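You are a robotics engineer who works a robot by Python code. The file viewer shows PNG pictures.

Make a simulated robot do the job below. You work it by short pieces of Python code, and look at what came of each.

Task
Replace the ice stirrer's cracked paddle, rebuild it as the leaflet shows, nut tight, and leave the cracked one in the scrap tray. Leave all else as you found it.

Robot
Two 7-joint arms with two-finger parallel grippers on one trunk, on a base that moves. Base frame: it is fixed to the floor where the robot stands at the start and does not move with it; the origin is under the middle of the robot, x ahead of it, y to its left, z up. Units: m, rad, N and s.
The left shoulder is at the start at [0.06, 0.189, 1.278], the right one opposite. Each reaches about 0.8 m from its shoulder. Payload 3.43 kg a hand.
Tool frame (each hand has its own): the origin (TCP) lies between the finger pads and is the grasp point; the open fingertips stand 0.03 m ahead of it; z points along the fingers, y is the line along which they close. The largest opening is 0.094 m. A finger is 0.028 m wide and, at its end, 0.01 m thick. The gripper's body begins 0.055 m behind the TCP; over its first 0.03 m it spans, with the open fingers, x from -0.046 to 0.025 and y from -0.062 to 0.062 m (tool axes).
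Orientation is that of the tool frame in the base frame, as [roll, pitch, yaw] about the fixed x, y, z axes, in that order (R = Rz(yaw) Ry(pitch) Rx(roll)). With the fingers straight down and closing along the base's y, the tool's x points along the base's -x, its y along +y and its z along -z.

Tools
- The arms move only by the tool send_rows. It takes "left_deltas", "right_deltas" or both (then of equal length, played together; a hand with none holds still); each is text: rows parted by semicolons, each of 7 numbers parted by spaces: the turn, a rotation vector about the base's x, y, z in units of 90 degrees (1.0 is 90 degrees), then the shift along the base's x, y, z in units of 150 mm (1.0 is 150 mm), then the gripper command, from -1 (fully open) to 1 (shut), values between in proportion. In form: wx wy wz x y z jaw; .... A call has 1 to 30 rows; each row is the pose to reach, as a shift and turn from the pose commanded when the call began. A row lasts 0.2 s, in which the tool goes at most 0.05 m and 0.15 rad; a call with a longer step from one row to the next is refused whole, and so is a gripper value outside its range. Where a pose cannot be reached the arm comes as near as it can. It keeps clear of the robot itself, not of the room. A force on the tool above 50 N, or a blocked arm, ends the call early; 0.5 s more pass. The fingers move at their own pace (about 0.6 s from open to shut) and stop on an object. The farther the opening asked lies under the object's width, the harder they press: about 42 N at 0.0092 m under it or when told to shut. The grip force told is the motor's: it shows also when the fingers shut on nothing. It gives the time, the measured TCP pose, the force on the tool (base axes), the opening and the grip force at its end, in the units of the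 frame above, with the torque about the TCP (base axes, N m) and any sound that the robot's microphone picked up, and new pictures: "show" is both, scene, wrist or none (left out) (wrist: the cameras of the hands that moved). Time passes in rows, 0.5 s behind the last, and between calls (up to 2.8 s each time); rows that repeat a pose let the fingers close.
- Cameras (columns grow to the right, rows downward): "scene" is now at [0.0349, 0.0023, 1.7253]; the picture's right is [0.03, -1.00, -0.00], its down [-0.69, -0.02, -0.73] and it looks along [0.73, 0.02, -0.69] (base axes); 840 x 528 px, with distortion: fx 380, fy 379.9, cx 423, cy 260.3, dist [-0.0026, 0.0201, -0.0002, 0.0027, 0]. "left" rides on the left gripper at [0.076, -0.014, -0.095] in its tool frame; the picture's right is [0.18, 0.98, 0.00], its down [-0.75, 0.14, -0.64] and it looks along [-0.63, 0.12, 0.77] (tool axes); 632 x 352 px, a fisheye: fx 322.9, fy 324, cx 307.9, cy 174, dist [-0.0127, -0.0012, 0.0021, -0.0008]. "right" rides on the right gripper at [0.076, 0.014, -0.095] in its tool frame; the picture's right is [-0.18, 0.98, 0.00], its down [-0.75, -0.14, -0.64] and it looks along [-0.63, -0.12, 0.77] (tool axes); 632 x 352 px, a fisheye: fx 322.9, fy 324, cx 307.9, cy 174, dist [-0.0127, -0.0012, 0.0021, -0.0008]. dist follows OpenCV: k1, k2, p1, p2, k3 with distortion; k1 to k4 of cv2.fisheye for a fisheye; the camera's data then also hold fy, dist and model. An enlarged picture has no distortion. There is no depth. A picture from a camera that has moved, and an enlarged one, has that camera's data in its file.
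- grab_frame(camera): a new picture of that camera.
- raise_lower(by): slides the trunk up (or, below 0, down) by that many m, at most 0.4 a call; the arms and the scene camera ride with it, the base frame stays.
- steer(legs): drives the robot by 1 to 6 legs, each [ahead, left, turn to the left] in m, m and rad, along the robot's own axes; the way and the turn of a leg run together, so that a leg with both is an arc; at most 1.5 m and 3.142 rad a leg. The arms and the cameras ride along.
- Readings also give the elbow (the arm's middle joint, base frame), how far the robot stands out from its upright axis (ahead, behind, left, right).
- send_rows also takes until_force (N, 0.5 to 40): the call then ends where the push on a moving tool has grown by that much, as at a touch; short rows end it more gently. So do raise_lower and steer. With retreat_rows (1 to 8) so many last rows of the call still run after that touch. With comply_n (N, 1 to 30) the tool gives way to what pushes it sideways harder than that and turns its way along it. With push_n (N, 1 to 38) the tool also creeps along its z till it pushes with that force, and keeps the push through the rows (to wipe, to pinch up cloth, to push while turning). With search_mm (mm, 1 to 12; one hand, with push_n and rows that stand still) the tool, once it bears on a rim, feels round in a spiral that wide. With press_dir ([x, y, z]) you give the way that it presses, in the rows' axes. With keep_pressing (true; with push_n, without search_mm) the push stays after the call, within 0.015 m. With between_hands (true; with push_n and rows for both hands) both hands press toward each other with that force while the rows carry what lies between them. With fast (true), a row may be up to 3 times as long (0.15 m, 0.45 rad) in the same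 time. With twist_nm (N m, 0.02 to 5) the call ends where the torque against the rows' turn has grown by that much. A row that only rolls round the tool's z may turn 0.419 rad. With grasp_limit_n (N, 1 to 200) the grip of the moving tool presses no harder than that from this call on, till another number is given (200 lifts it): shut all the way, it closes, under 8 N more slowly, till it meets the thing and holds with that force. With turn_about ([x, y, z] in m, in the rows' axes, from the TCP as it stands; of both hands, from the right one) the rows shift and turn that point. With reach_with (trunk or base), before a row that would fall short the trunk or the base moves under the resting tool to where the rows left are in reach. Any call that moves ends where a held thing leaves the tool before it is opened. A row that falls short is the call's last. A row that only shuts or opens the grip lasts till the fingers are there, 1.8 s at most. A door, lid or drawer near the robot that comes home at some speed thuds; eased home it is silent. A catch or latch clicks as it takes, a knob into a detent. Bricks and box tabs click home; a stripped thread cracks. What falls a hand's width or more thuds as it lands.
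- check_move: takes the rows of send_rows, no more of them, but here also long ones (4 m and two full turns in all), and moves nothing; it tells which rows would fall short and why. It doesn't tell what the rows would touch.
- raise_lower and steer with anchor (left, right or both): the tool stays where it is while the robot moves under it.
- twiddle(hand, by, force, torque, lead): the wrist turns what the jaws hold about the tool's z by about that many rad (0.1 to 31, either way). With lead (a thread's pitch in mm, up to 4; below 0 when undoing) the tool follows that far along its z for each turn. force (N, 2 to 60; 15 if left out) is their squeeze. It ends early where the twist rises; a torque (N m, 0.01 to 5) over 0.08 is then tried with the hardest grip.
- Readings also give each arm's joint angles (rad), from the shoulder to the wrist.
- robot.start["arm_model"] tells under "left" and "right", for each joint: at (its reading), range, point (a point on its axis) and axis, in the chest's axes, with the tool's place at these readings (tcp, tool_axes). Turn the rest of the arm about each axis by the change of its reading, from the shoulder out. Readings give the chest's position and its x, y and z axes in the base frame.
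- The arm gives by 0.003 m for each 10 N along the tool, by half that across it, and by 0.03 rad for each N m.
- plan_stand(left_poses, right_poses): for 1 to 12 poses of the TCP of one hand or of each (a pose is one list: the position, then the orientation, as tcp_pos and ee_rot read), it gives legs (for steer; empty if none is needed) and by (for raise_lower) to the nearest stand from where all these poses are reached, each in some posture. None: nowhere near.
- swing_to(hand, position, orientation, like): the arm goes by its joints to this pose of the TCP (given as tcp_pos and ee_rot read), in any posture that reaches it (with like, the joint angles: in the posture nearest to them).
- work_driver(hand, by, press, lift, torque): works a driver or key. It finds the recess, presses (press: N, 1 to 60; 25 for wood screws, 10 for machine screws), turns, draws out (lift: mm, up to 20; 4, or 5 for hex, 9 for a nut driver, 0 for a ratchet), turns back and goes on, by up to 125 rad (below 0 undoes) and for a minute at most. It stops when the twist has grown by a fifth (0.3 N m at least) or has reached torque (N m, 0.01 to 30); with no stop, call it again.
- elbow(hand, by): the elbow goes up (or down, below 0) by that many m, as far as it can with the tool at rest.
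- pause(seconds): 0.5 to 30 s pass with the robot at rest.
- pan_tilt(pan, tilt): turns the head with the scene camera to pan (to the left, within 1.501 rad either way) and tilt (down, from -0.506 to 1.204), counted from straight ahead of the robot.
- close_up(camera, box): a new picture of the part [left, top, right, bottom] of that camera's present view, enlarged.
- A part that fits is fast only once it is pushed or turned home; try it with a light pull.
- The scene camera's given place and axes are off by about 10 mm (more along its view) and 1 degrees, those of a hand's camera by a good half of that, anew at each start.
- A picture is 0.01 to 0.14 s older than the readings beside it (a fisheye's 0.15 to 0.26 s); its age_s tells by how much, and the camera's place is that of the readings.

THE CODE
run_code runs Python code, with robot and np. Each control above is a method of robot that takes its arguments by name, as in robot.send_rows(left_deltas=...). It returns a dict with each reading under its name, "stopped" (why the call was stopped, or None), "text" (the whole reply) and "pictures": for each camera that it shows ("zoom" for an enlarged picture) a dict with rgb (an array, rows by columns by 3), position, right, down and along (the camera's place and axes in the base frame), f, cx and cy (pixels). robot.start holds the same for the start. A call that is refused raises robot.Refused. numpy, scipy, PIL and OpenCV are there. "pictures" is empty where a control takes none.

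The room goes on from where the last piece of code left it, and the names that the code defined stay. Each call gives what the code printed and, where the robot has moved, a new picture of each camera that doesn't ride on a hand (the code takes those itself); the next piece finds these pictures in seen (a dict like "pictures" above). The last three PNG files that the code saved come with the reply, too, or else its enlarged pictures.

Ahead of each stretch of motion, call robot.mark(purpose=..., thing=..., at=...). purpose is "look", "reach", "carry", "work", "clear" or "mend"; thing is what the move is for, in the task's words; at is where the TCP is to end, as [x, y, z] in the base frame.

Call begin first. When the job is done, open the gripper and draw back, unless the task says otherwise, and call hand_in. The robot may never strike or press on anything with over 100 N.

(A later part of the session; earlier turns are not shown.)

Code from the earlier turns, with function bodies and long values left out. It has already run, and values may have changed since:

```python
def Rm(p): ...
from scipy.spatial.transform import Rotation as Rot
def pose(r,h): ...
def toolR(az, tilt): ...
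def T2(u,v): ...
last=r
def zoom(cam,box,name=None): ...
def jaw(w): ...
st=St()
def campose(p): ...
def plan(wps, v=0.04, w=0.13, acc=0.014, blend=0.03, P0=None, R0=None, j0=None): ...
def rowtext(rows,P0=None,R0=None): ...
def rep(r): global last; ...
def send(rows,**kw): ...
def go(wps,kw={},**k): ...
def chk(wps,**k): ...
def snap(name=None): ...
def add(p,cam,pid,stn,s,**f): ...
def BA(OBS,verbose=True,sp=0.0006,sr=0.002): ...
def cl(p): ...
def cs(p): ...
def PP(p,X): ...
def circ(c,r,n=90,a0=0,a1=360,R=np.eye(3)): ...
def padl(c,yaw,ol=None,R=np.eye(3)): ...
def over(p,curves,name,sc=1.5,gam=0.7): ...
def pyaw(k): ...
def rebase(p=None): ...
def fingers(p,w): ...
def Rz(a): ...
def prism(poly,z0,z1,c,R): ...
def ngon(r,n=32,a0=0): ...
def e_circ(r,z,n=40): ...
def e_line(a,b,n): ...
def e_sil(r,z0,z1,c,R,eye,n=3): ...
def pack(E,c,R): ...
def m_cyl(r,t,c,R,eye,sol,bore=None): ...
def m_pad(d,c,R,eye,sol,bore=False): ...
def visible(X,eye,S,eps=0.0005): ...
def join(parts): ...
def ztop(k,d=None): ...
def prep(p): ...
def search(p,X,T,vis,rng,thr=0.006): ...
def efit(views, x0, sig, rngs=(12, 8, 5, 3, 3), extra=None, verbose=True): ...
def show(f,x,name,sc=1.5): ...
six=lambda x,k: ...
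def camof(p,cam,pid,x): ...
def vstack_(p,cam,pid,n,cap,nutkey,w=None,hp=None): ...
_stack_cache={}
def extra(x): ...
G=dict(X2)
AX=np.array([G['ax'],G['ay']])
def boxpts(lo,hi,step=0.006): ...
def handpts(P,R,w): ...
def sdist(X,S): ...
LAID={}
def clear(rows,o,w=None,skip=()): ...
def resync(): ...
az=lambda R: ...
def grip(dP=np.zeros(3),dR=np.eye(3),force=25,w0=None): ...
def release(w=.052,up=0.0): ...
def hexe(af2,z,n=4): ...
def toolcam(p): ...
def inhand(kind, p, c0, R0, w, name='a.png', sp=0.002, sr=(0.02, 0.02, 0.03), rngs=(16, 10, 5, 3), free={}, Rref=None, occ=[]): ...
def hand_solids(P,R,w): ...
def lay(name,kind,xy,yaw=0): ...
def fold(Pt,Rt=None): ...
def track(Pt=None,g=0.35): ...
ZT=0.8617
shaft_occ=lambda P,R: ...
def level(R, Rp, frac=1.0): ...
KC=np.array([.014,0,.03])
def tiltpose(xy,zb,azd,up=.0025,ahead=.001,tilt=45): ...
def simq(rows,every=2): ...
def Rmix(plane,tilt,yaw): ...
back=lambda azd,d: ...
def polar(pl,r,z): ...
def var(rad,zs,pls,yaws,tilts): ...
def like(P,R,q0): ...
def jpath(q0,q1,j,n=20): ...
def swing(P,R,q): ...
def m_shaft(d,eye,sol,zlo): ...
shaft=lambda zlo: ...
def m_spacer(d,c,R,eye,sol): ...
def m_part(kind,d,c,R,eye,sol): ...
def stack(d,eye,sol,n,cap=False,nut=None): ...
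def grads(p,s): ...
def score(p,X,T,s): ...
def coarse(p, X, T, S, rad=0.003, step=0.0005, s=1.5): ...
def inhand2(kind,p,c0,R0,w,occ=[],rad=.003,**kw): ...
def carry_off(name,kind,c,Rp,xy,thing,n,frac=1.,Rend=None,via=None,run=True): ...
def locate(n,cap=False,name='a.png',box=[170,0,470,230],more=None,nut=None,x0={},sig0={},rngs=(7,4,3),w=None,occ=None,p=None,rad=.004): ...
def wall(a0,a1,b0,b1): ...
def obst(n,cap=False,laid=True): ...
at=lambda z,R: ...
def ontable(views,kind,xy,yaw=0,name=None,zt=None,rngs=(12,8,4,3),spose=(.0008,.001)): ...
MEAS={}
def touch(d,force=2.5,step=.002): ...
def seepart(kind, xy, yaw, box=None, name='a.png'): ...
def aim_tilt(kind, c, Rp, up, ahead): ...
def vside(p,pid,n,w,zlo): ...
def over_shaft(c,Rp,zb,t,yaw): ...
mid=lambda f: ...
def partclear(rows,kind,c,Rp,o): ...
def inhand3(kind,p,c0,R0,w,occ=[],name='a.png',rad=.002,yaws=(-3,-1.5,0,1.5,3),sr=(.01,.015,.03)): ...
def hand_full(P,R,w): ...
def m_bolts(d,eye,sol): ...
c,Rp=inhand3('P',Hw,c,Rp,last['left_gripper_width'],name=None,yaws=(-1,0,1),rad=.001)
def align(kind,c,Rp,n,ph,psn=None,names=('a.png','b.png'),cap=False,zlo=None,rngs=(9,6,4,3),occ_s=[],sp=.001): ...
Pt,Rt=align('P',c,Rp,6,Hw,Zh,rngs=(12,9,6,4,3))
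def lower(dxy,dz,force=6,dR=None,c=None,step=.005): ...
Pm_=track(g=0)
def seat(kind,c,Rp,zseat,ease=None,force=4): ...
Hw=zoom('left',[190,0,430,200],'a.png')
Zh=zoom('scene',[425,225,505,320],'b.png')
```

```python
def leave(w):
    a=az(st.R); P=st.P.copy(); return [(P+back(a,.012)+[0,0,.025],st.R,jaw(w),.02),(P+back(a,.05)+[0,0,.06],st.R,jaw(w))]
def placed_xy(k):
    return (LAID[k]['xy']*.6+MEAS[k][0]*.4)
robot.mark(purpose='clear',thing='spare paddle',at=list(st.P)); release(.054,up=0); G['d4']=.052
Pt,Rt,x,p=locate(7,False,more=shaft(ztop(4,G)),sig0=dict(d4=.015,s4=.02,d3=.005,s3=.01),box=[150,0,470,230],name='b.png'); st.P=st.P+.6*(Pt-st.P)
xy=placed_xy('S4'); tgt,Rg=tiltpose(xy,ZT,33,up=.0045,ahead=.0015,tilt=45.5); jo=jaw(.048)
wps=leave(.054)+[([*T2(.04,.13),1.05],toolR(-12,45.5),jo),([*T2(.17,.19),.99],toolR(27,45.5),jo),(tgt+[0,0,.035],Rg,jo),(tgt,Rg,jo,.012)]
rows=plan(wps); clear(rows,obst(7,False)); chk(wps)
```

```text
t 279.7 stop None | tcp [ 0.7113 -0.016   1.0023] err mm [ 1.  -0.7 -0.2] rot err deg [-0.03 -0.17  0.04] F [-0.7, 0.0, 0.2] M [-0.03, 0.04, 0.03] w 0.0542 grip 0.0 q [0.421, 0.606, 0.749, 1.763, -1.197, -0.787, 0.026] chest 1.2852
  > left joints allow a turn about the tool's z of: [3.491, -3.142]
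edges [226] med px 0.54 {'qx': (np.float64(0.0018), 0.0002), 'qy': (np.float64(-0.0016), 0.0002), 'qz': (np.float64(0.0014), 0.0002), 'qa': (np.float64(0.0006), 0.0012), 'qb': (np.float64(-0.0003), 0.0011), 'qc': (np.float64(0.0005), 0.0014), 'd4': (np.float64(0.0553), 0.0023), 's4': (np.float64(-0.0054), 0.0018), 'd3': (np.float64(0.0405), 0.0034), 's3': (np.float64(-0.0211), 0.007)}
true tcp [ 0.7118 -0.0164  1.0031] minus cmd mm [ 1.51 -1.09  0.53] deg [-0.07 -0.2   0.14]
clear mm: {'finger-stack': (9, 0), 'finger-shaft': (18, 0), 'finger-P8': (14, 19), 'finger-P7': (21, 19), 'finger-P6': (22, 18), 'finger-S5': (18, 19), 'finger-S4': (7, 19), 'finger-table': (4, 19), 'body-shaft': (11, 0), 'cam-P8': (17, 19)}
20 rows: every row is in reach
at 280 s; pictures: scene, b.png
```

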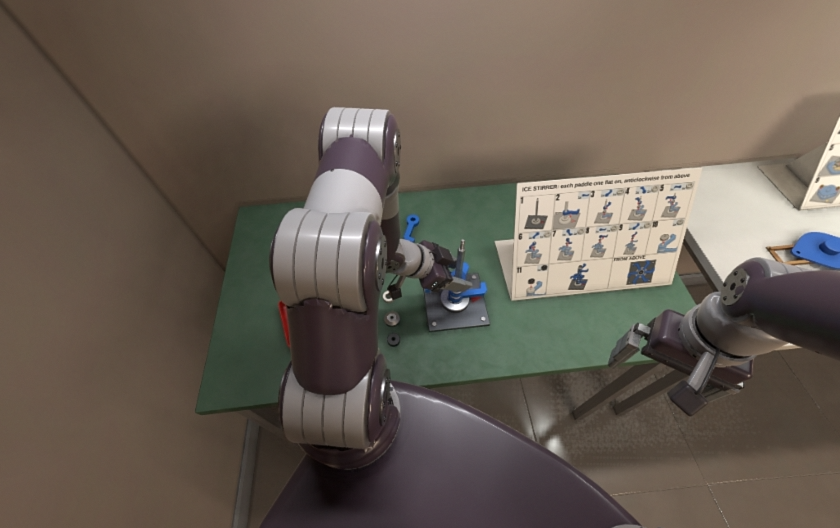

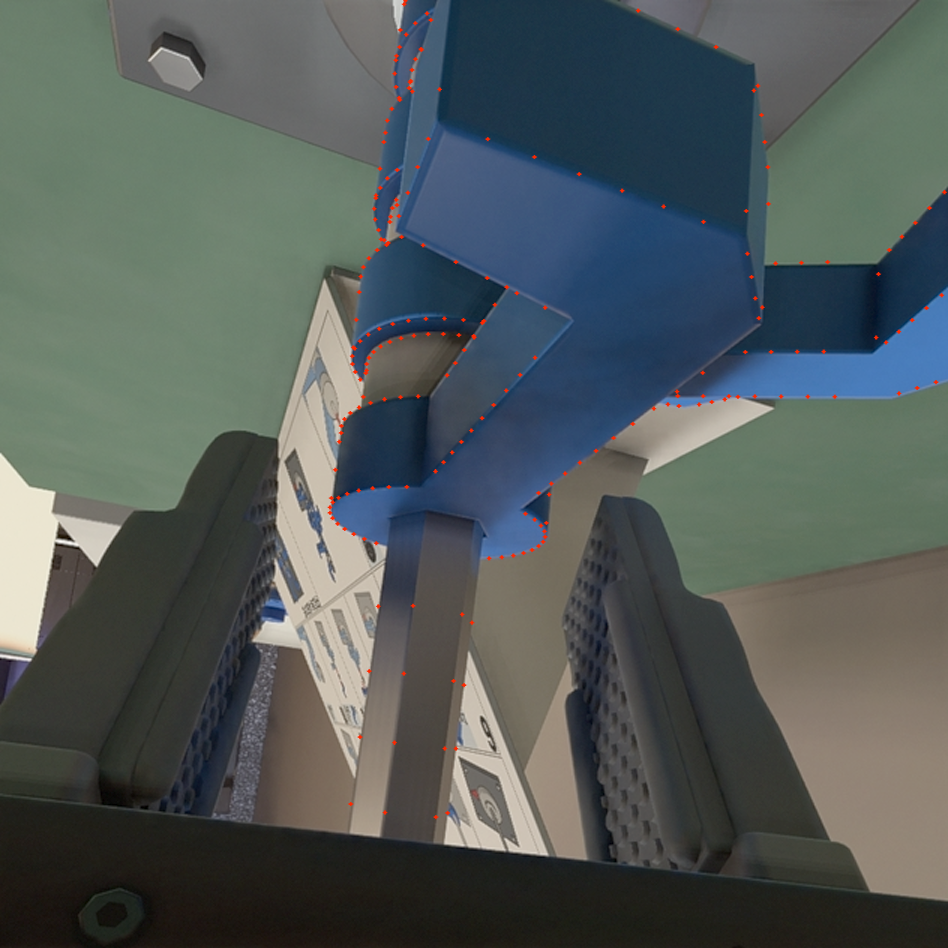

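```python
def pick_tilt(name,kind,xy,yaw,up,ahead,force=200):
    track(g=.3); c,Rp,p=seepart(kind,xy,yaw,name='b.png'); d=aim_tilt(kind,c,Rp,up,ahead); w=last['left_gripper_width']
    if np.abs(d).max()>.008: print('too far off'); return None,None
    send([(st.P+d*.7,st.R,jaw(w-.003)),(st.P+d,st.R,jaw(w-.008))]+[(st.P+d,st.R,1)]*4,grasp_limit_n=force)
    Hc=zoom('left',[190,0,430,200] if kind=='P' else [230,60,390,200]); c=c-st.R.T@d; c[1]=-.0005
    c,Rp=inhand3(kind,Hc,c,Rp,last['left_gripper_width']); del LAID[name]
    print('level deg',np.degrees(np.arccos((st.R@Rp)[2,2])),'corner above bottom mm',-(st.R@(c-KC))[2]*1000+dict(P=14,S=12)[kind]); return c,Rp
robot.mark(purpose='reach',thing='spacer',at=list(tgt)); send(rows)
c,Rp=pick_tilt('S4','S',xy,0,.003,.001)
```

```text
t 284.2 stop None | tcp [0.767  0.2682 0.8963] err mm [-1.7  1.3 -0.9] rot err deg [-0.16 -0.09 -0.38] F [-1.1, -0.1, 0.2] M [-0.01, 0.01, -0.01] w 0.0483 grip 0.2 q [0.628, 1.075, 0.684, 1.159, -0.098, -0.574, 0.033] chest 1.2832
  > left joints allow a turn about the tool's z of: [2.967, -2.967]
coarse mm [-0.81 -1.64  1.91]
edges [134] med px 0.22 {'hx': (np.float64(-0.0), 0.0001), 'hy': (np.float64(0.0), 0.0), 'hz': (np.float64(0.0001), 0.0003), 'ha': (np.float64(0.0001), 0.0022), 'hb': (np.float64(-0.0009), 0.0022)}
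in tool [ 0.008  -0.0036  0.0255] rot vs expected deg [ 0.   -0.05  0.  ]
shift mm [ 3.61 -1.88 -1.54]
t 286.0 stop None | tcp [0.7724 0.2673 0.8956] err mm [0.7 1.7 0.2] rot err deg [-0.12 -0.   -0.18] F [-0.3, 0.8, 0.8] M [0.01, -0.01, -0.02] w 0.0276 grip 41.9 q [0.618, 1.087, 0.674, 1.145, -0.087, -0.559, 0.031] chest 1.2832
  > left joints allow a turn about the tool's z of: [2.967, -2.967]
84.5 [ 0.0102 -0.0004  0.0225] [-0.08 -0.07  0.  ]
level deg 0.11260080119947573 corner above bottom mm 3.9920933550800672
at 286 s; pictures: scene, b.png, a.png
```

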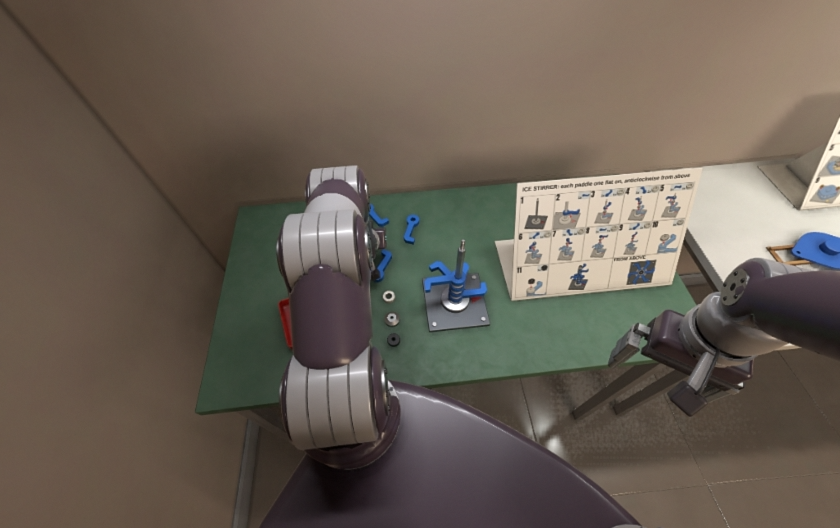

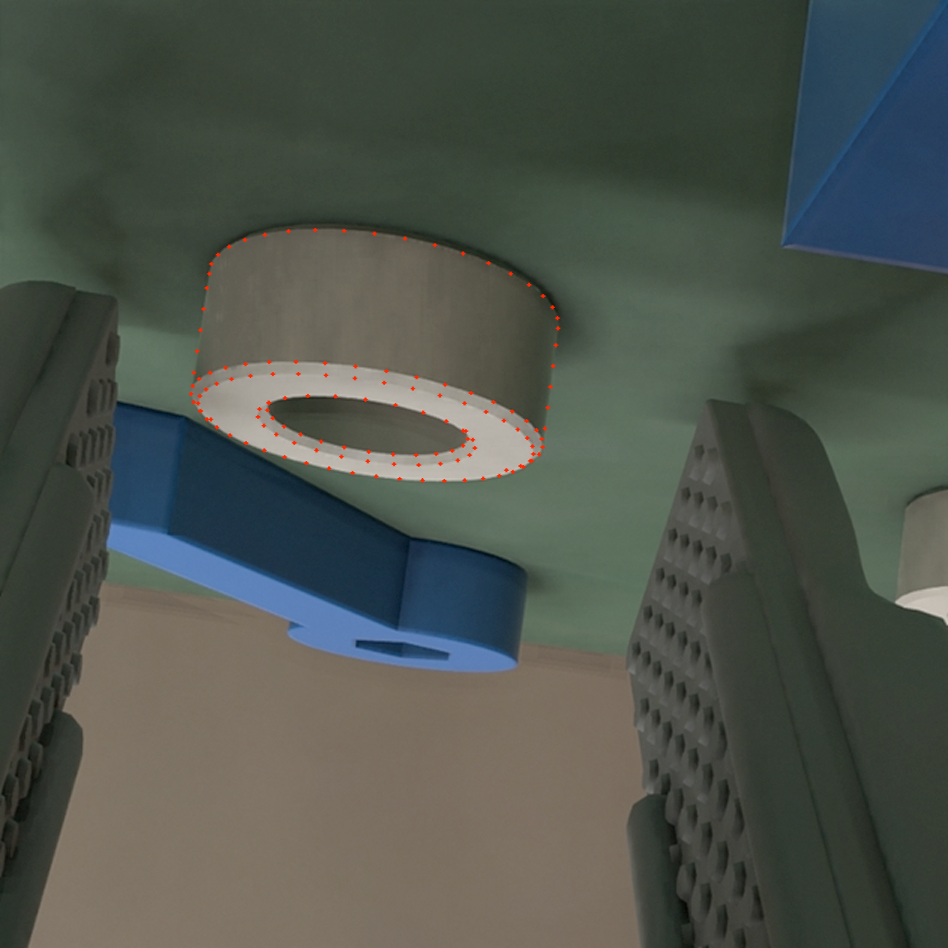

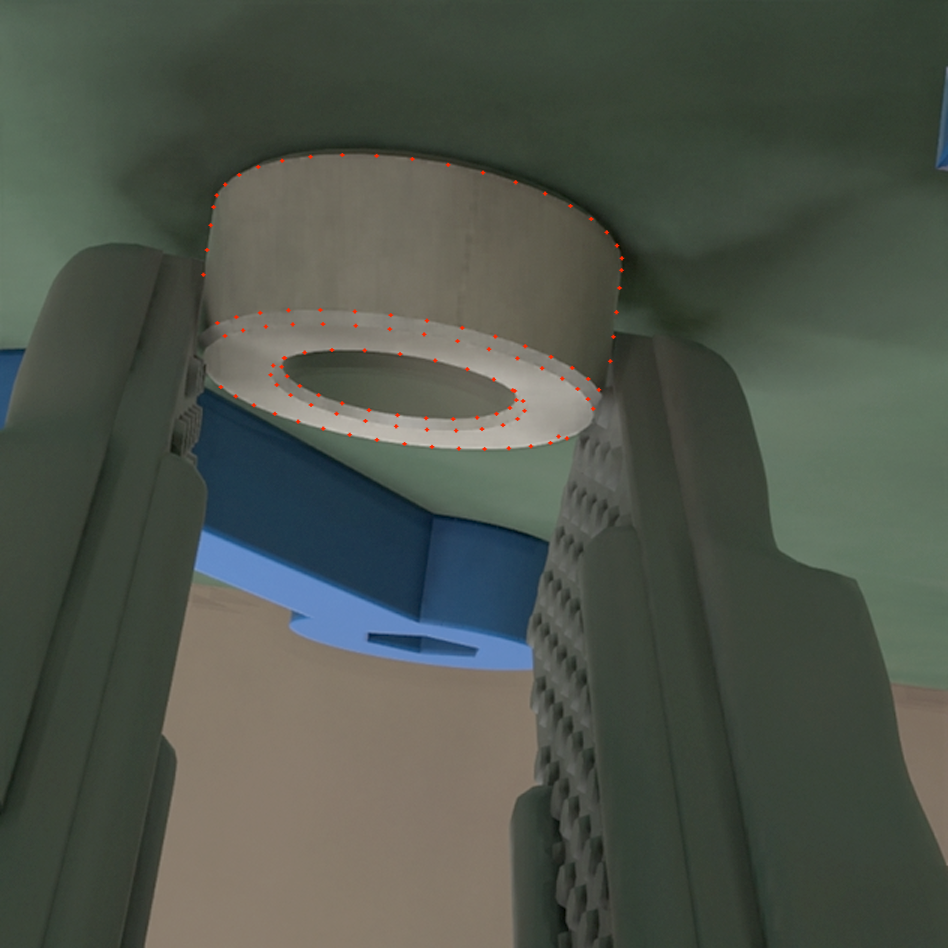

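```python
def to_shaft(kind,c,Rp,azt,zb,via,n,yaw=None):
    t=dict(P=.014,S=.012)[kind]
    if kind=='S': Rh=Rz(np.radians(azt-az(st.R)))@level(st.R,Rp); Ph=np.r_[AX,zb+t]-Rh@c
    else: Ph,Rh=over_shaft(c,Rp,zb,t,yaw)
    top=Ph+[0,0,1.146-zb]; a0=az(st.R); a1=az(Rh); mid=lambda f:Rz(np.radians((a1-a0)*f))@st.R
    wps=[(st.P+[0,0,.06],st.R,1,.025)]+[(P,mid(f),1) for P,f in via]+[(top,Rh,1),(Ph,Rh,1,.012)]
    rows=plan(wps); o=obst(n,False); clear(rows,o,w=last['left_gripper_width']); partclear([r_ for r_ in rows if np.linalg.norm(r_[0][:2]-Ph[:2])>.001],kind,c,Rp,o); chk(wps)
    print('off axis at stud top',[np.round(np.linalg.norm(r_[0][:2]-Ph[:2])*1000,1) for r_ in rows if 1.112<(r_[0]+r_[1]@c)[2]-t<1.135 and np.linalg.norm(r_[0][:2]-Ph[:2])<.03])
    return rows,Ph,Rh
rows,Ph,Rh=to_shaft('S',c,Rp,-15,1.0945,[([*T2(.14,.14),1.10],.45),([*T2(.04,.05),1.178],.9)],7)
robot.mark(purpose='carry',thing='spacer',at=list(Ph+[0,0,ztop(4,G)-1.0945])); send(rows)
Hw=zoom('left',[215,0,405,220]); Zh=zoom('scene',[425,205,505,300]); c,Rp=inhand3('S',Hw,c,Rp,last['left_gripper_width'],name=None,rad=.001,occ=shaft_occ(st.P,st.R)[1:])
Pt,Rt=align('S',c,Rp,7,Hw,Zh,rngs=(12,9,6,4,3))
```

```text
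clear mm: {'finger-shaft': (6, 16), 'finger-P8': (18, 0), 'finger-P6': (23, 0), 'finger-table': (13, 0)}
part clear mm: {'shaft': (24, 13), 'P8': (29, 1)}
19 rows: every row is in reach
off axis at stud top [np.float64(0.0), np.float64(0.0)]
t 290.8 stop None | tcp [ 0.7094 -0.0193  1.1284] err mm [ 0.2  0.2 -1.1] rot err deg [0.09 0.12 0.4 ] F [0.0, 0.3, -0.6] M [0.01, -0.03, -0.02] w 0.0276 grip 41.6 q [0.236, 0.047, 0.759, 2.112, -0.654, -0.604, 0.188] chest 1.2841
  > left joints allow a turn about the tool's z of: [3.491, -2.967]
66.2 [ 0.0101 -0.0003  0.0225] [-0.01  0.04 -0.  ]
edges [28, 354] med px 0.37 {'Tx': (np.float64(0.0001), 0.0006), 'Ty': (np.float64(0.0006), 0.0002), 'Tz': (np.float64(0.0014), 0.0002), 'Ta': (np.float64(0.0), 0.0014), 'Tb': (np.float64(-0.0), 0.0015), 'Tc': (np.float64(0.0001), 0.0015), 'vx': (np.float64(0.0008), 0.0008), 'vy': (np.float64(-0.0003), 0.0008), 'vz': (np.float64(-0.0011), 0.001), 'va': (np.float64(-0.0003), 0.0008), 'vb': (np.float64(0.0002), 0.0008), 'vc': (np.float64(0.0004), 0.0009)}
tool minus cmd mm [0.14 0.54 0.81] | part top [ 0.7179 -0.0214  1.1073] off axis mm [0.2  0.62] tilt deg [ 0.14 -0.14] yaw -47.5
at 291 s; pictures: scene, a.png, b.png
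```

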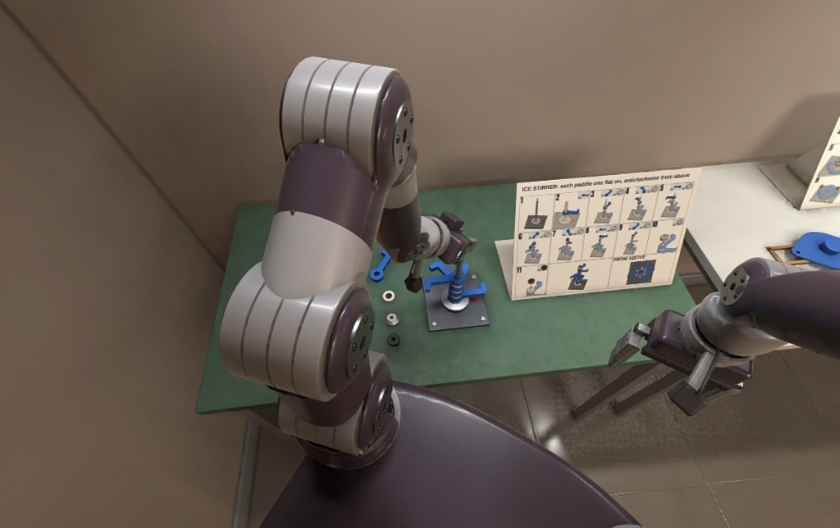

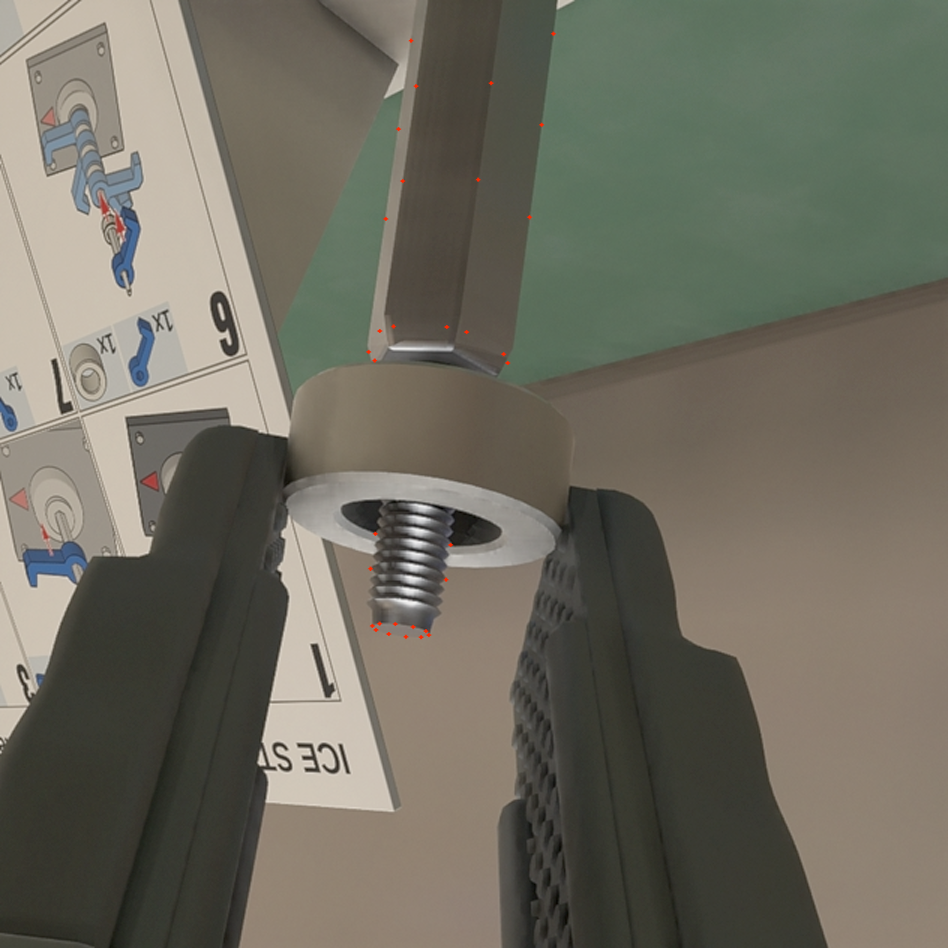

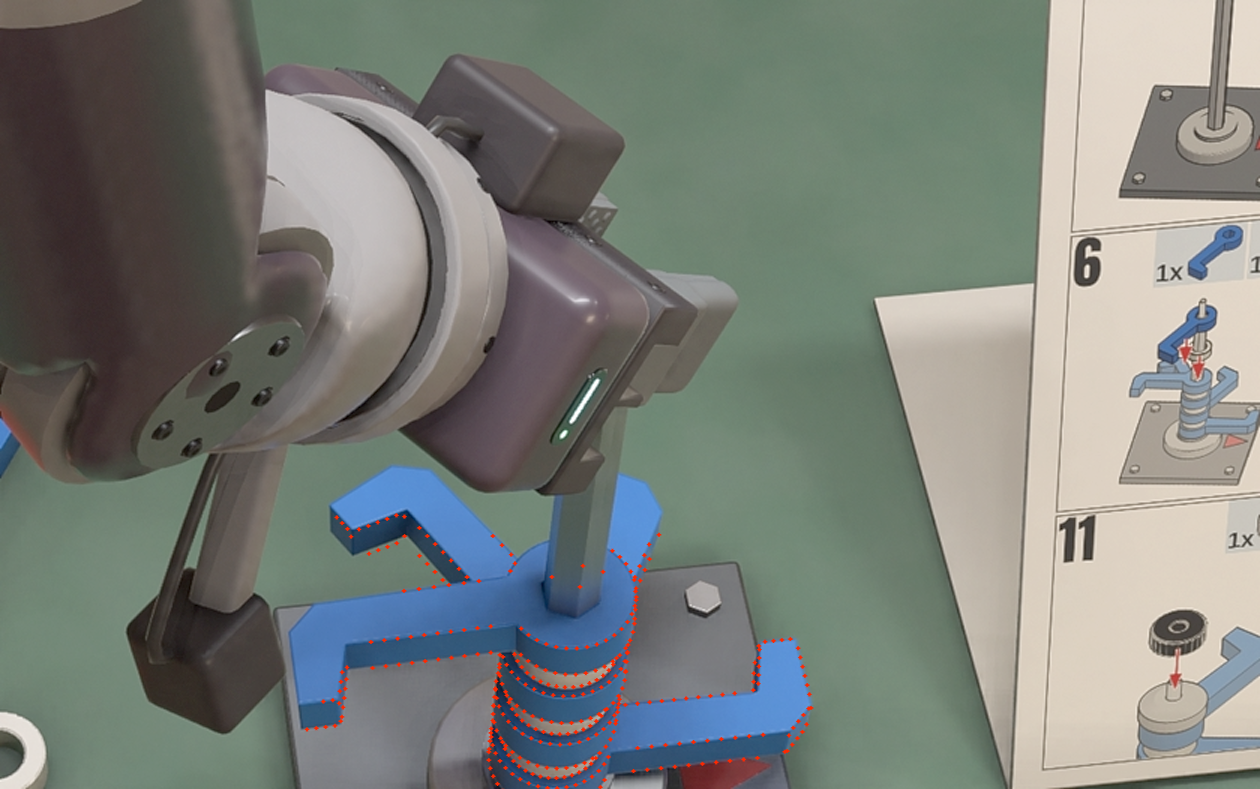

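```python
G['d3']=0.01; G['zh']=1.0905
def put(kind,c,Rp,Pt,Rt,zseat,yaw=None):
    t=dict(P=.014,S=.012)[kind]; st.P=st.P+(Pt-st.P)*.8; cw=Pt+Rt@c; dR=None
    if yaw is not None:
        e=(yaw-np.arctan2(*(Rt@Rp[:,0])[1::-1])+np.pi)%(2*np.pi)-np.pi; dR=Rz(e)
    r=lower((AX-cw[:2])*.9,cw[2]-t-max(1.076,zseat+.007),dR=dR,c=c)
    if r['stopped']: print('blocked; part bottom z',(st.P+st.R@c)[2]-t); return False
    r=seat(kind,c,Rp,zseat); zb=(st.P+st.R@c)[2]-t
    return abs(zb-zseat)<.003
ok=put('S',c,Rp,Pt,Rt,ztop(4,G)+.0008); print(ok)
Hw=zoom('left',[190,0,430,200],'a.png')
```

```text
t 292.0 stop None | tcp [ 0.7087 -0.0195  1.1084] err mm [-0.5  0.1 -2.5] rot err deg [0.09 0.12 0.4 ] F [-0.6, -0.5, 1.0] M [0.0, -0.03, 0.03] w 0.0276 grip 42.4 q [0.234, 0.087, 0.813, 2.075, -0.606, -0.651, 0.129] chest 1.2841
  > left joints allow a turn about the tool's z of: [3.316, -2.967]
t 293.5 stop None | tcp [ 0.7089 -0.0184  1.0228] err mm [-0.3  1.2 -1.3] rot err deg [0.01 0.14 0.32] F [-2.4, -1.0, 0.6] M [-0.06, 0.02, 0.01] w 0.0276 grip 41.7 q [0.236, 0.346, 0.984, 1.854, -0.489, -0.829, -0.03] chest 1.2841
  > left joints allow a turn about the tool's z of: [3.142, -3.142]
t 294.8 stop stopped in row 4 (left hand): the force on the tool changed by as much as was asked; the commanded pose now lies on the row's line, as far along as the tool got | tcp [ 0.7091 -0.0201  1.0175] err mm [0. 0. 0.] rot err deg [0. 0. 0.] F [-0.9, -0.7, 0.0] M [0.0, 0.01, 0.0] w 0.0276 grip 41.9 q [0.234, 0.361, 0.995, 1.84, -0.48, -0.84, -0.038] chest 1.2841
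  > left joints allow a turn about the tool's z of: [3.142, -3.142]
  > stopped in row 4 (left hand): the force on the tool changed by as much as was asked; the commanded pose now lies on the row's line, as far along as the tool got
part bottom z 0.9822854729914821 seat 0.983099729332618
True
at 295 s; pictures: scene, a.png
```

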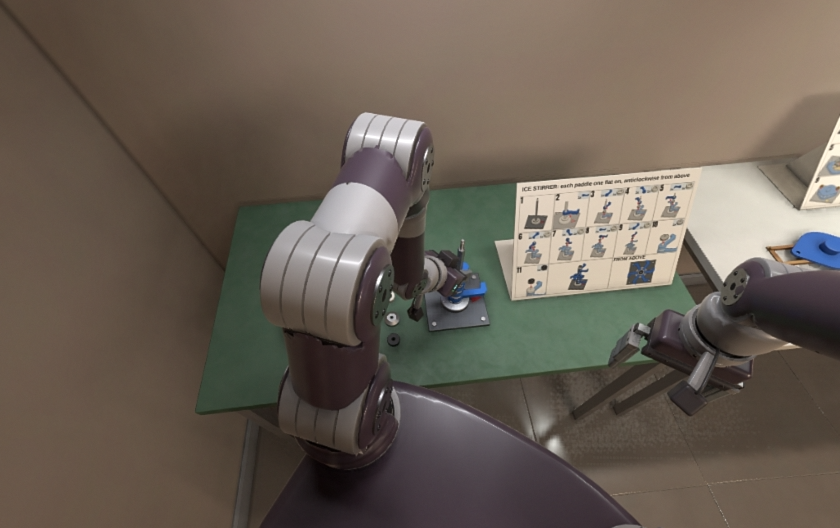

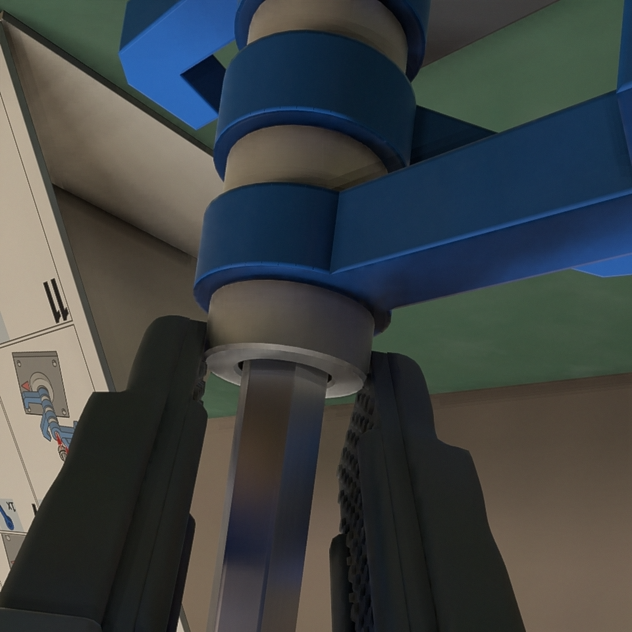

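```python
def letgo(w,n,thing,k):
    robot.mark(purpose='clear',thing=thing,at=list(st.P)); release(w,up=0)
    Pt,Rt,x,p=locate(n,False,more=shaft(ztop(k,G)+(.013 if n%2==0 else .001)),sig0={f'd{k}':.02,f's{k}':.02,f'd{k-1}':.02,f's{k-1}':.01},box=[150,0,470,230],name='c.png',rngs=(10,7,4,3)); st.P=st.P+.6*(Pt-st.P)
    for kk in(k,k-1): G[f'd{kk}']=x[f'd{kk}']
G['d4']=.03; letgo(.048,8,'spacer',4)
xy=placed_xy('P5'); yw=MEAS['P5'][1]; azg=(np.degrees(yw)%360)-180-17; tgt,Rg=tiltpose(xy,ZT,azg,up=.004,ahead=.001,tilt=45.5); jo=jaw(.056); print(azg)
wps=leave(.048)+[([*T2(.04,.125),1.06],toolR(-8,45.5),jo),([*T2(.20,.10),.99],Rg,jo),(tgt+[0,0,.035],Rg,jo),(tgt,Rg,jo,.012)]
rows=plan(wps); clear(rows,obst(8,False)); chk(wps); qs=simq(rows,4)
```

```text
t 295.8 stop None | tcp [ 0.7092 -0.02    1.0173] err mm [ 0.  -0.4 -0. ] rot err deg [0.12 0.23 0.4 ] F [0.4, 0.2, 0.0] M [0.03, 0.02, 0.03] w 0.048 grip 0.1 q [0.234, 0.363, 0.993, 1.838, -0.482, -0.838, -0.037] chest 1.2841
  > left joints allow a turn about the tool's z of: [3.142, -3.142]
edges [359] med px 0.47 {'qx': (np.float64(0.0007), 0.0002), 'qy': (np.float64(0.0009), 0.0002), 'qz': (np.float64(-0.0005), 0.0002), 'qa': (np.float64(0.0007), 0.0008), 'qb': (np.float64(0.0003), 0.001), 'qc': (np.float64(0.0005), 0.0013), 'd4': (np.float64(0.0541), 0.0032), 's4': (np.float64(-0.0066), 0.0029), 'd3': (np.float64(0.0234), 0.0029), 's3': (np.float64(-0.0047), 0.0057)}
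true tcp [ 0.7095 -0.0193  1.0171] minus cmd mm [ 0.34  0.34 -0.22] deg [0.21 0.11 0.28]
-2.105579960682036
clear mm: {'finger-stack': (9, 0), 'finger-shaft': (15, 0), 'finger-P6': (17, 17), 'finger-P5': (9, 15), 'finger-table': (4, 17), 'body-shaft': (12, 0), 'cam-P8': (16, 17)}
18 rows: every row is in reach
0 [ 0.24  0.33  0.98  1.87 -0.5  -0.83 -0.03] step 0.03 0.0 0.0
4 [ 0.53  0.19  0.9   2.05 -0.76 -0.79  0.  ] step 0.13 0.0 0.0
8 [ 0.61  0.59  0.72  1.63 -0.86 -0.65  0.21] step 0.13 0.0 0.0
12 [ 0.55  1.14  0.4   1.15 -1.07 -0.48  0.57] step 0.13 0.0 0.0
16 [ 0.54  1.38  0.28  0.97 -1.16 -0.45  0.68] step 0.04 0.0 0.0
17 [ 0.54  1.4   0.28  0.95 -1.16 -0.45  0.68] step 0.02 0.0 0.0
at 296 s; pictures: scene, c.png
```

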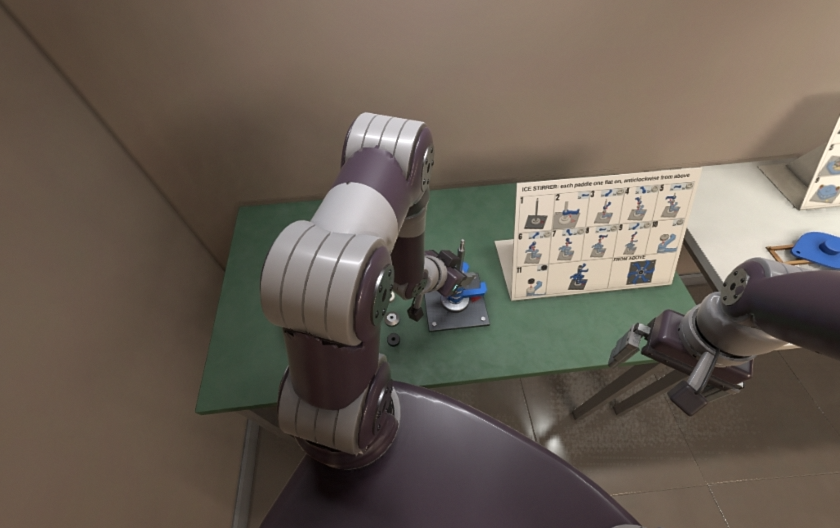

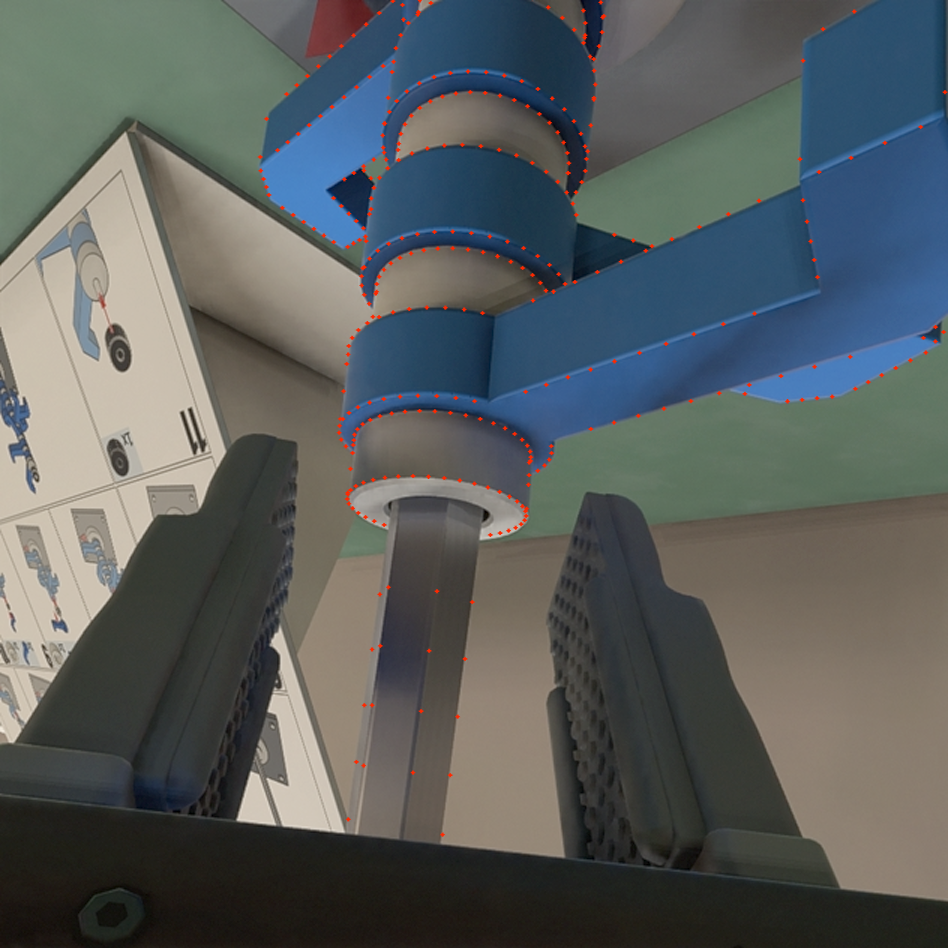

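```python
robot.mark(purpose='reach',thing='fifth paddle',at=list(tgt)); send(rows)
c,Rp=pick_tilt('P5','P',xy,yw,.002,.0005)
rows,Ph,Rh=to_shaft('P',c,Rp,None,1.1235,[([*T2(.17,.085),1.11],.4),([*T2(.06,.035),1.18],.85)],8,yaw=pyaw(5))
```

```text
t 299.8 stop None | tcp [0.8811 0.2066 0.8956] err mm [-1.3  2.5 -1.1] rot err deg [-0.03 -0.16 -0.07] F [-0.5, 0.1, -0.2] M [0.01, 0.01, 0.02] w 0.0554 grip 0.1 q [0.552, 1.395, 0.295, 0.946, -1.164, -0.459, 0.67] chest 1.2844
  > left joints allow a turn about the tool's z of: [4.363, -2.269]
coarse mm [ 2.05 -0.48  0.37]
edges [109] med px 0.34 {'hx': (np.float64(0.0001), 0.0002), 'hy': (np.float64(0.0), 0.0001), 'hz': (np.float64(-0.0005), 0.0003), 'ha': (np.float64(0.0008), 0.0027), 'hb': (np.float64(-0.0006), 0.0018), 'hc': (np.float64(-0.0023), 0.0019)}
in tool [ 0.0079 -0.0029  0.0226] rot vs expected deg [ 0.05 -0.03 -0.13]
shift mm [-0.58 -2.95 -2.48]
t 301.6 stop None | tcp [0.8803 0.2031 0.8935] err mm [-1.   1.  -0.3] rot err deg [-0.14  0.24 -0.14] F [-0.6, 0.2, 1.1] M [0.04, -0.05, 0.03] w 0.034 grip 41.7 q [0.543, 1.398, 0.297, 0.944, -1.155, -0.454, 0.668] chest 1.2843
  > left joints allow a turn about the tool's z of: [4.363, -2.443]
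82.9 [ 0.0065 -0.0001  0.0203] [ 0.06  0.2  -0.51]
82.0 [ 0.0067 -0.0001  0.0199] [ 0.09  0.22 -0.25]
81.9 [ 0.0067 -0.0001  0.0199] [ 0.08  0.2  -0.25]
80.3 [ 0.0068 -0.0002  0.0198] [ 0.07  0.04 -0.76]
53.1 [ 0.0067 -0.0002  0.0199] [0.03 0.3  2.43]
level deg 0.2511073157548278 corner above bottom mm 1.8337886980495046
clear mm: {'finger-shaft': (9, 16), 'finger-P6': (22, 0), 'finger-table': (11, 0), 'cam-P8': (23, 0)}
part clear mm: {'shaft': (19, 14)}
17 rows: every row is in reach
off axis at stud top [np.float64(0.0), np.float64(0.0)]
at 302 s; pictures: scene, b.png, a.png
```

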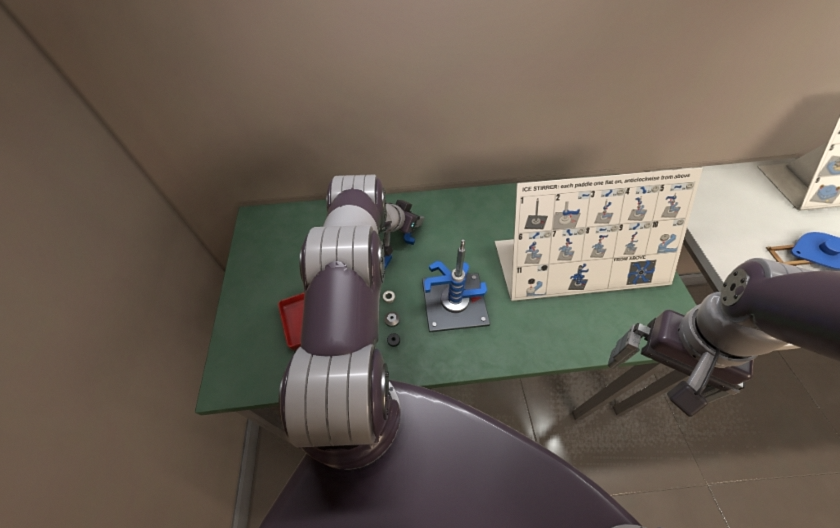

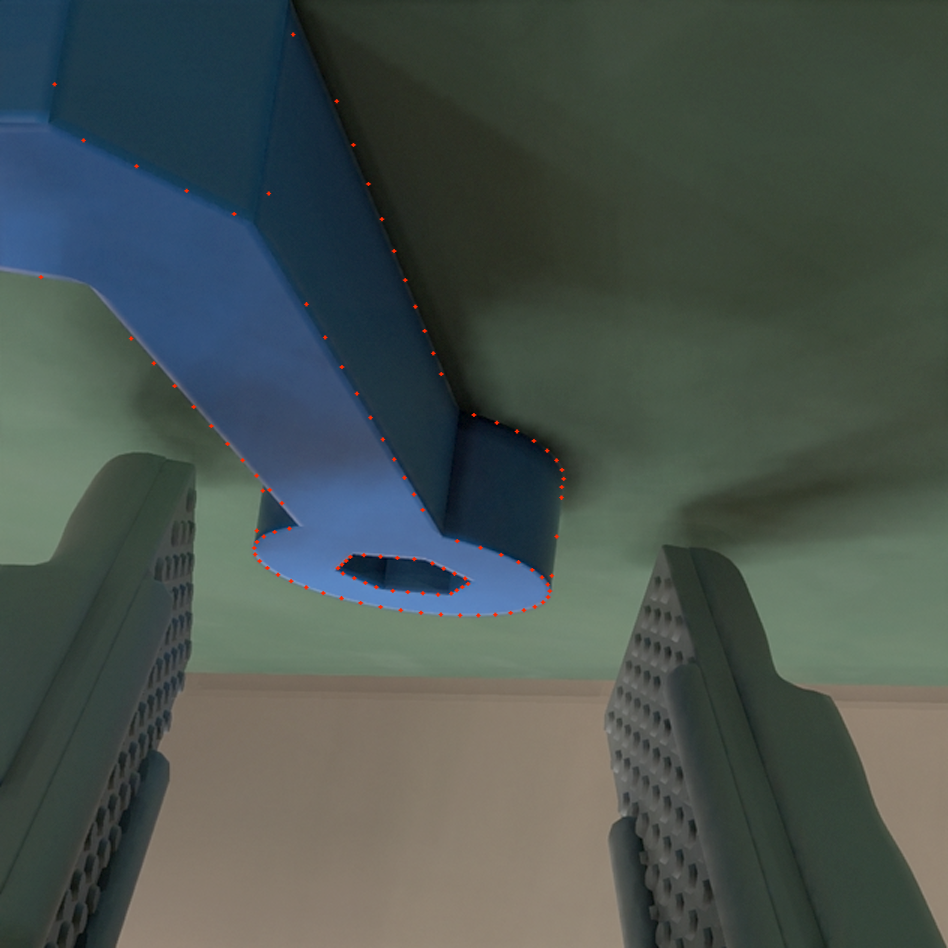

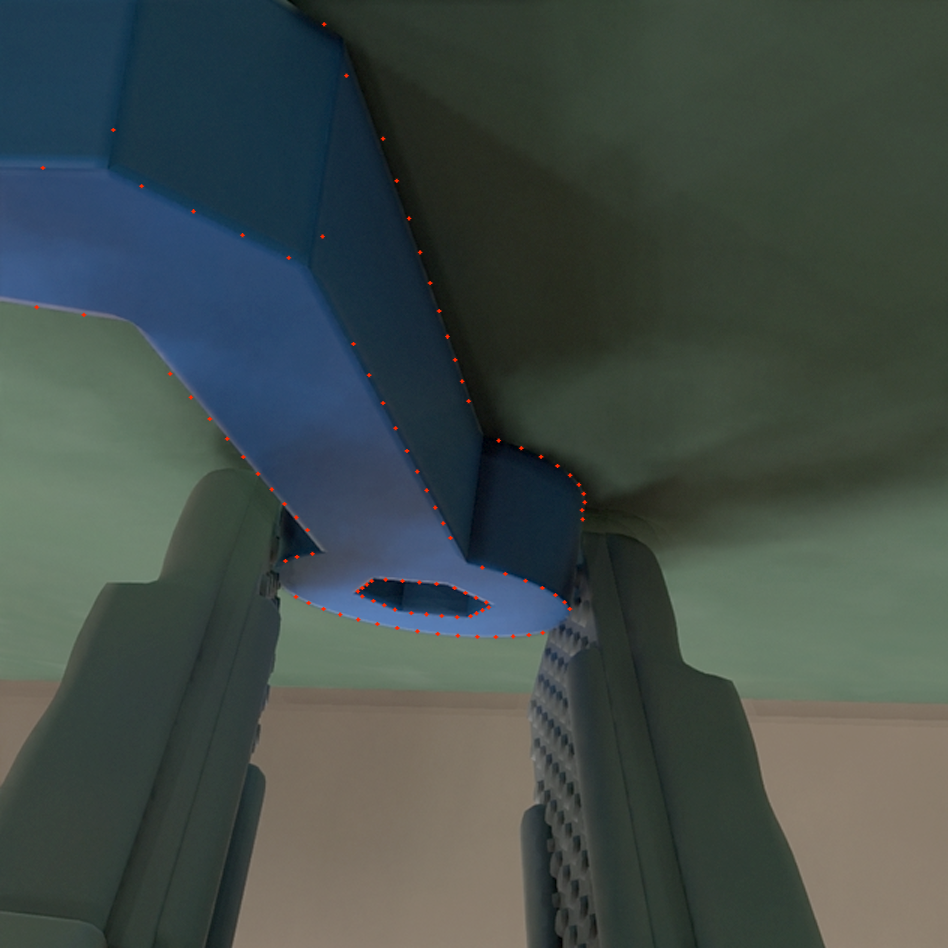

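```python
robot.mark(purpose='carry',thing='fifth paddle',at=list(Ph+[0,0,ztop(5,G)-.014-1.1235])); send(rows)
Hw=zoom('left',[190,0,430,200]); Zh=zoom('scene',[425,205,505,300],'b.png'); c,Rp=inhand3('P',Hw,c,Rp,last['left_gripper_width'],name=None,yaws=(-1,0,1),rad=.001)
Pt,Rt=align('P',c,Rp,8,Hw,None,rngs=(14,9,6,4,3)); print(np.degrees(pyaw(5))-360)
```

```text
t 305.4 stop None | tcp [ 0.709  -0.0212  1.1568] err mm [ 1.  -0.9  0.4] rot err deg [ 0.05 -0.02  0.04] F [-0.3, -0.6, -0.8] M [0.01, -0.03, 0.01] w 0.034 grip 41.8 q [0.176, -0.084, 0.768, 2.136, -0.548, -0.501, 0.229] chest 1.2871
  > left joints allow a turn about the tool's z of: [3.316, -2.793]
88.6 [ 0.0062 -0.0001  0.0209] [0.01 0.24 0.3 ]
88.6 [ 0.0062 -0.0001  0.0209] [0.01 0.24 0.28]
86.9 [ 0.0065 -0.0002  0.0204] [0.01 0.1  0.26]
edges [16] med px 0.3 {'Tx': (np.float64(-0.0001), 0.0008), 'Ty': (np.float64(0.0006), 0.0002), 'Tz': (np.float64(-0.0002), 0.0006), 'Ta': (np.float64(0.0001), 0.0015), 'Tb': (np.float64(0.0), 0.0015), 'Tc': (np.float64(0.0), 0.0015)}
tool minus cmd mm [ 0.23 -0.23  0.27] | part top [ 0.7186 -0.0224  1.1375] off axis mm [ 0.89 -0.3 ] tilt deg [-0.3  -0.11] yaw -173.04
-173.31152377170628
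at 305 s; pictures: scene, b.png, a.png
```

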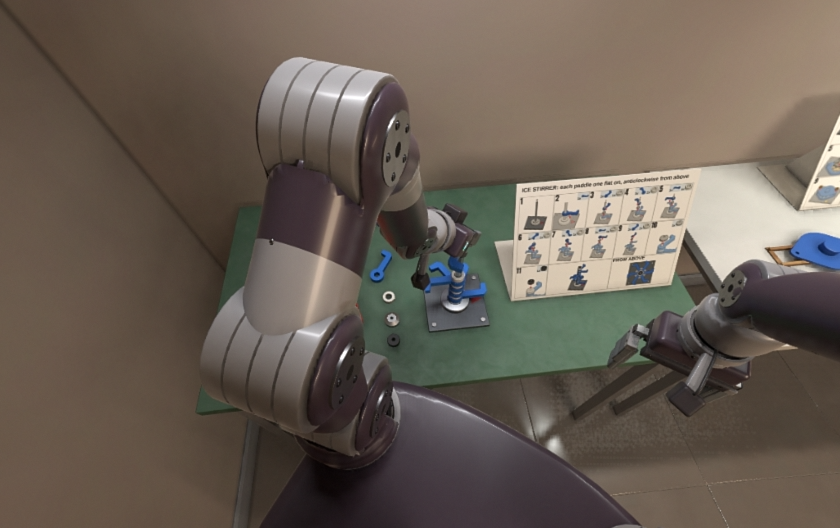

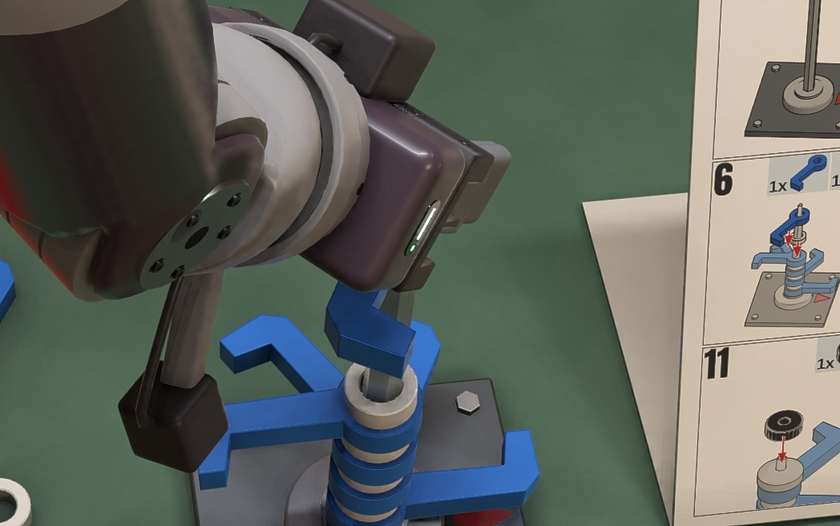

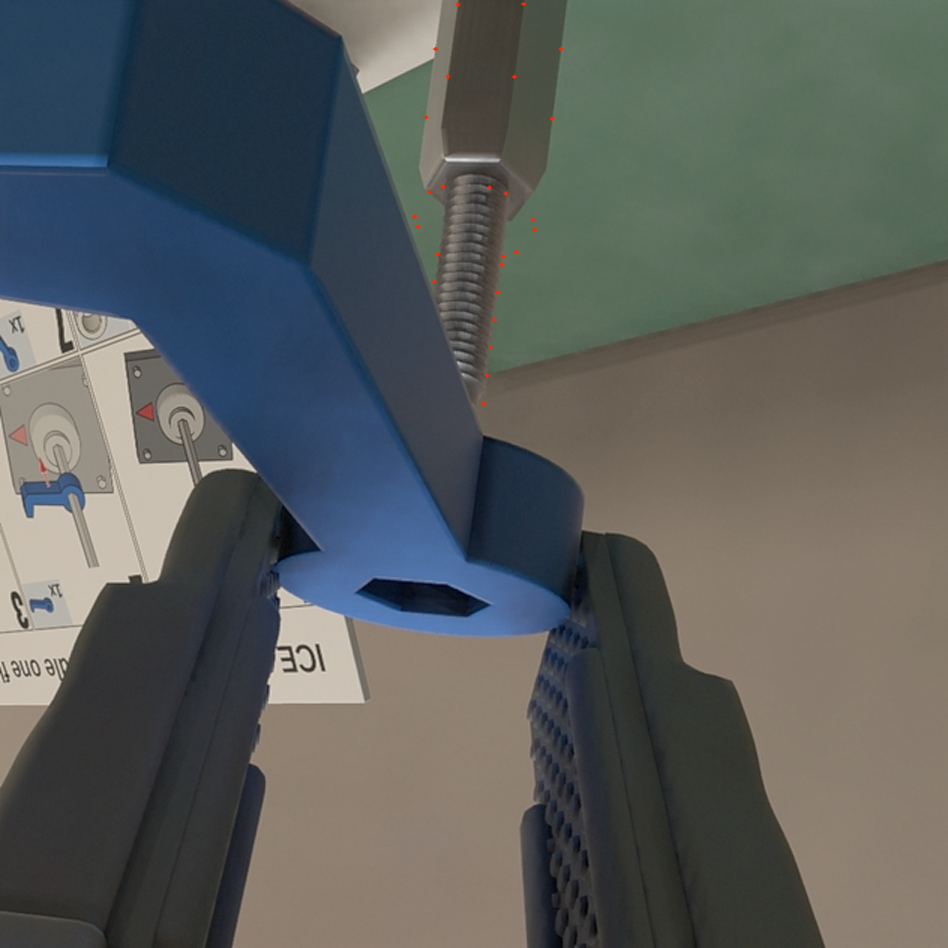

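```python
Hw2=zoom('left',[190,0,430,200]); print(Hw['age_s'],Hw2['age_s'],Hw['position'],Hw2['position'],np.abs(Hw2['rgb'].astype(int)-Hw['rgb']).mean())
Pt,Rt=align('P',c,Rp,8,Hw2,None,rngs=(14,9,6,4,3))
```

```text
0.208 0.208 [ 0.5864 -0.0154  1.1699] [ 0.5864 -0.0154  1.1699] 2.3922431634887573
edges [19] med px 0.36 {'Tx': (np.float64(0.0004), 0.0008), 'Ty': (np.float64(0.0006), 0.0002), 'Tz': (np.float64(0.0008), 0.0005), 'Ta': (np.float64(-0.0), 0.0014), 'Tb': (np.float64(-0.0001), 0.0015), 'Tc': (np.float64(0.0), 0.0015)}
tool minus cmd mm [ 0.73 -0.27  1.2 ] | part top [ 0.7191 -0.0224  1.1385] off axis mm [ 1.4  -0.34] tilt deg [-0.3 -0.1] yaw -173.04
at 305 s; pictures: a.png
```

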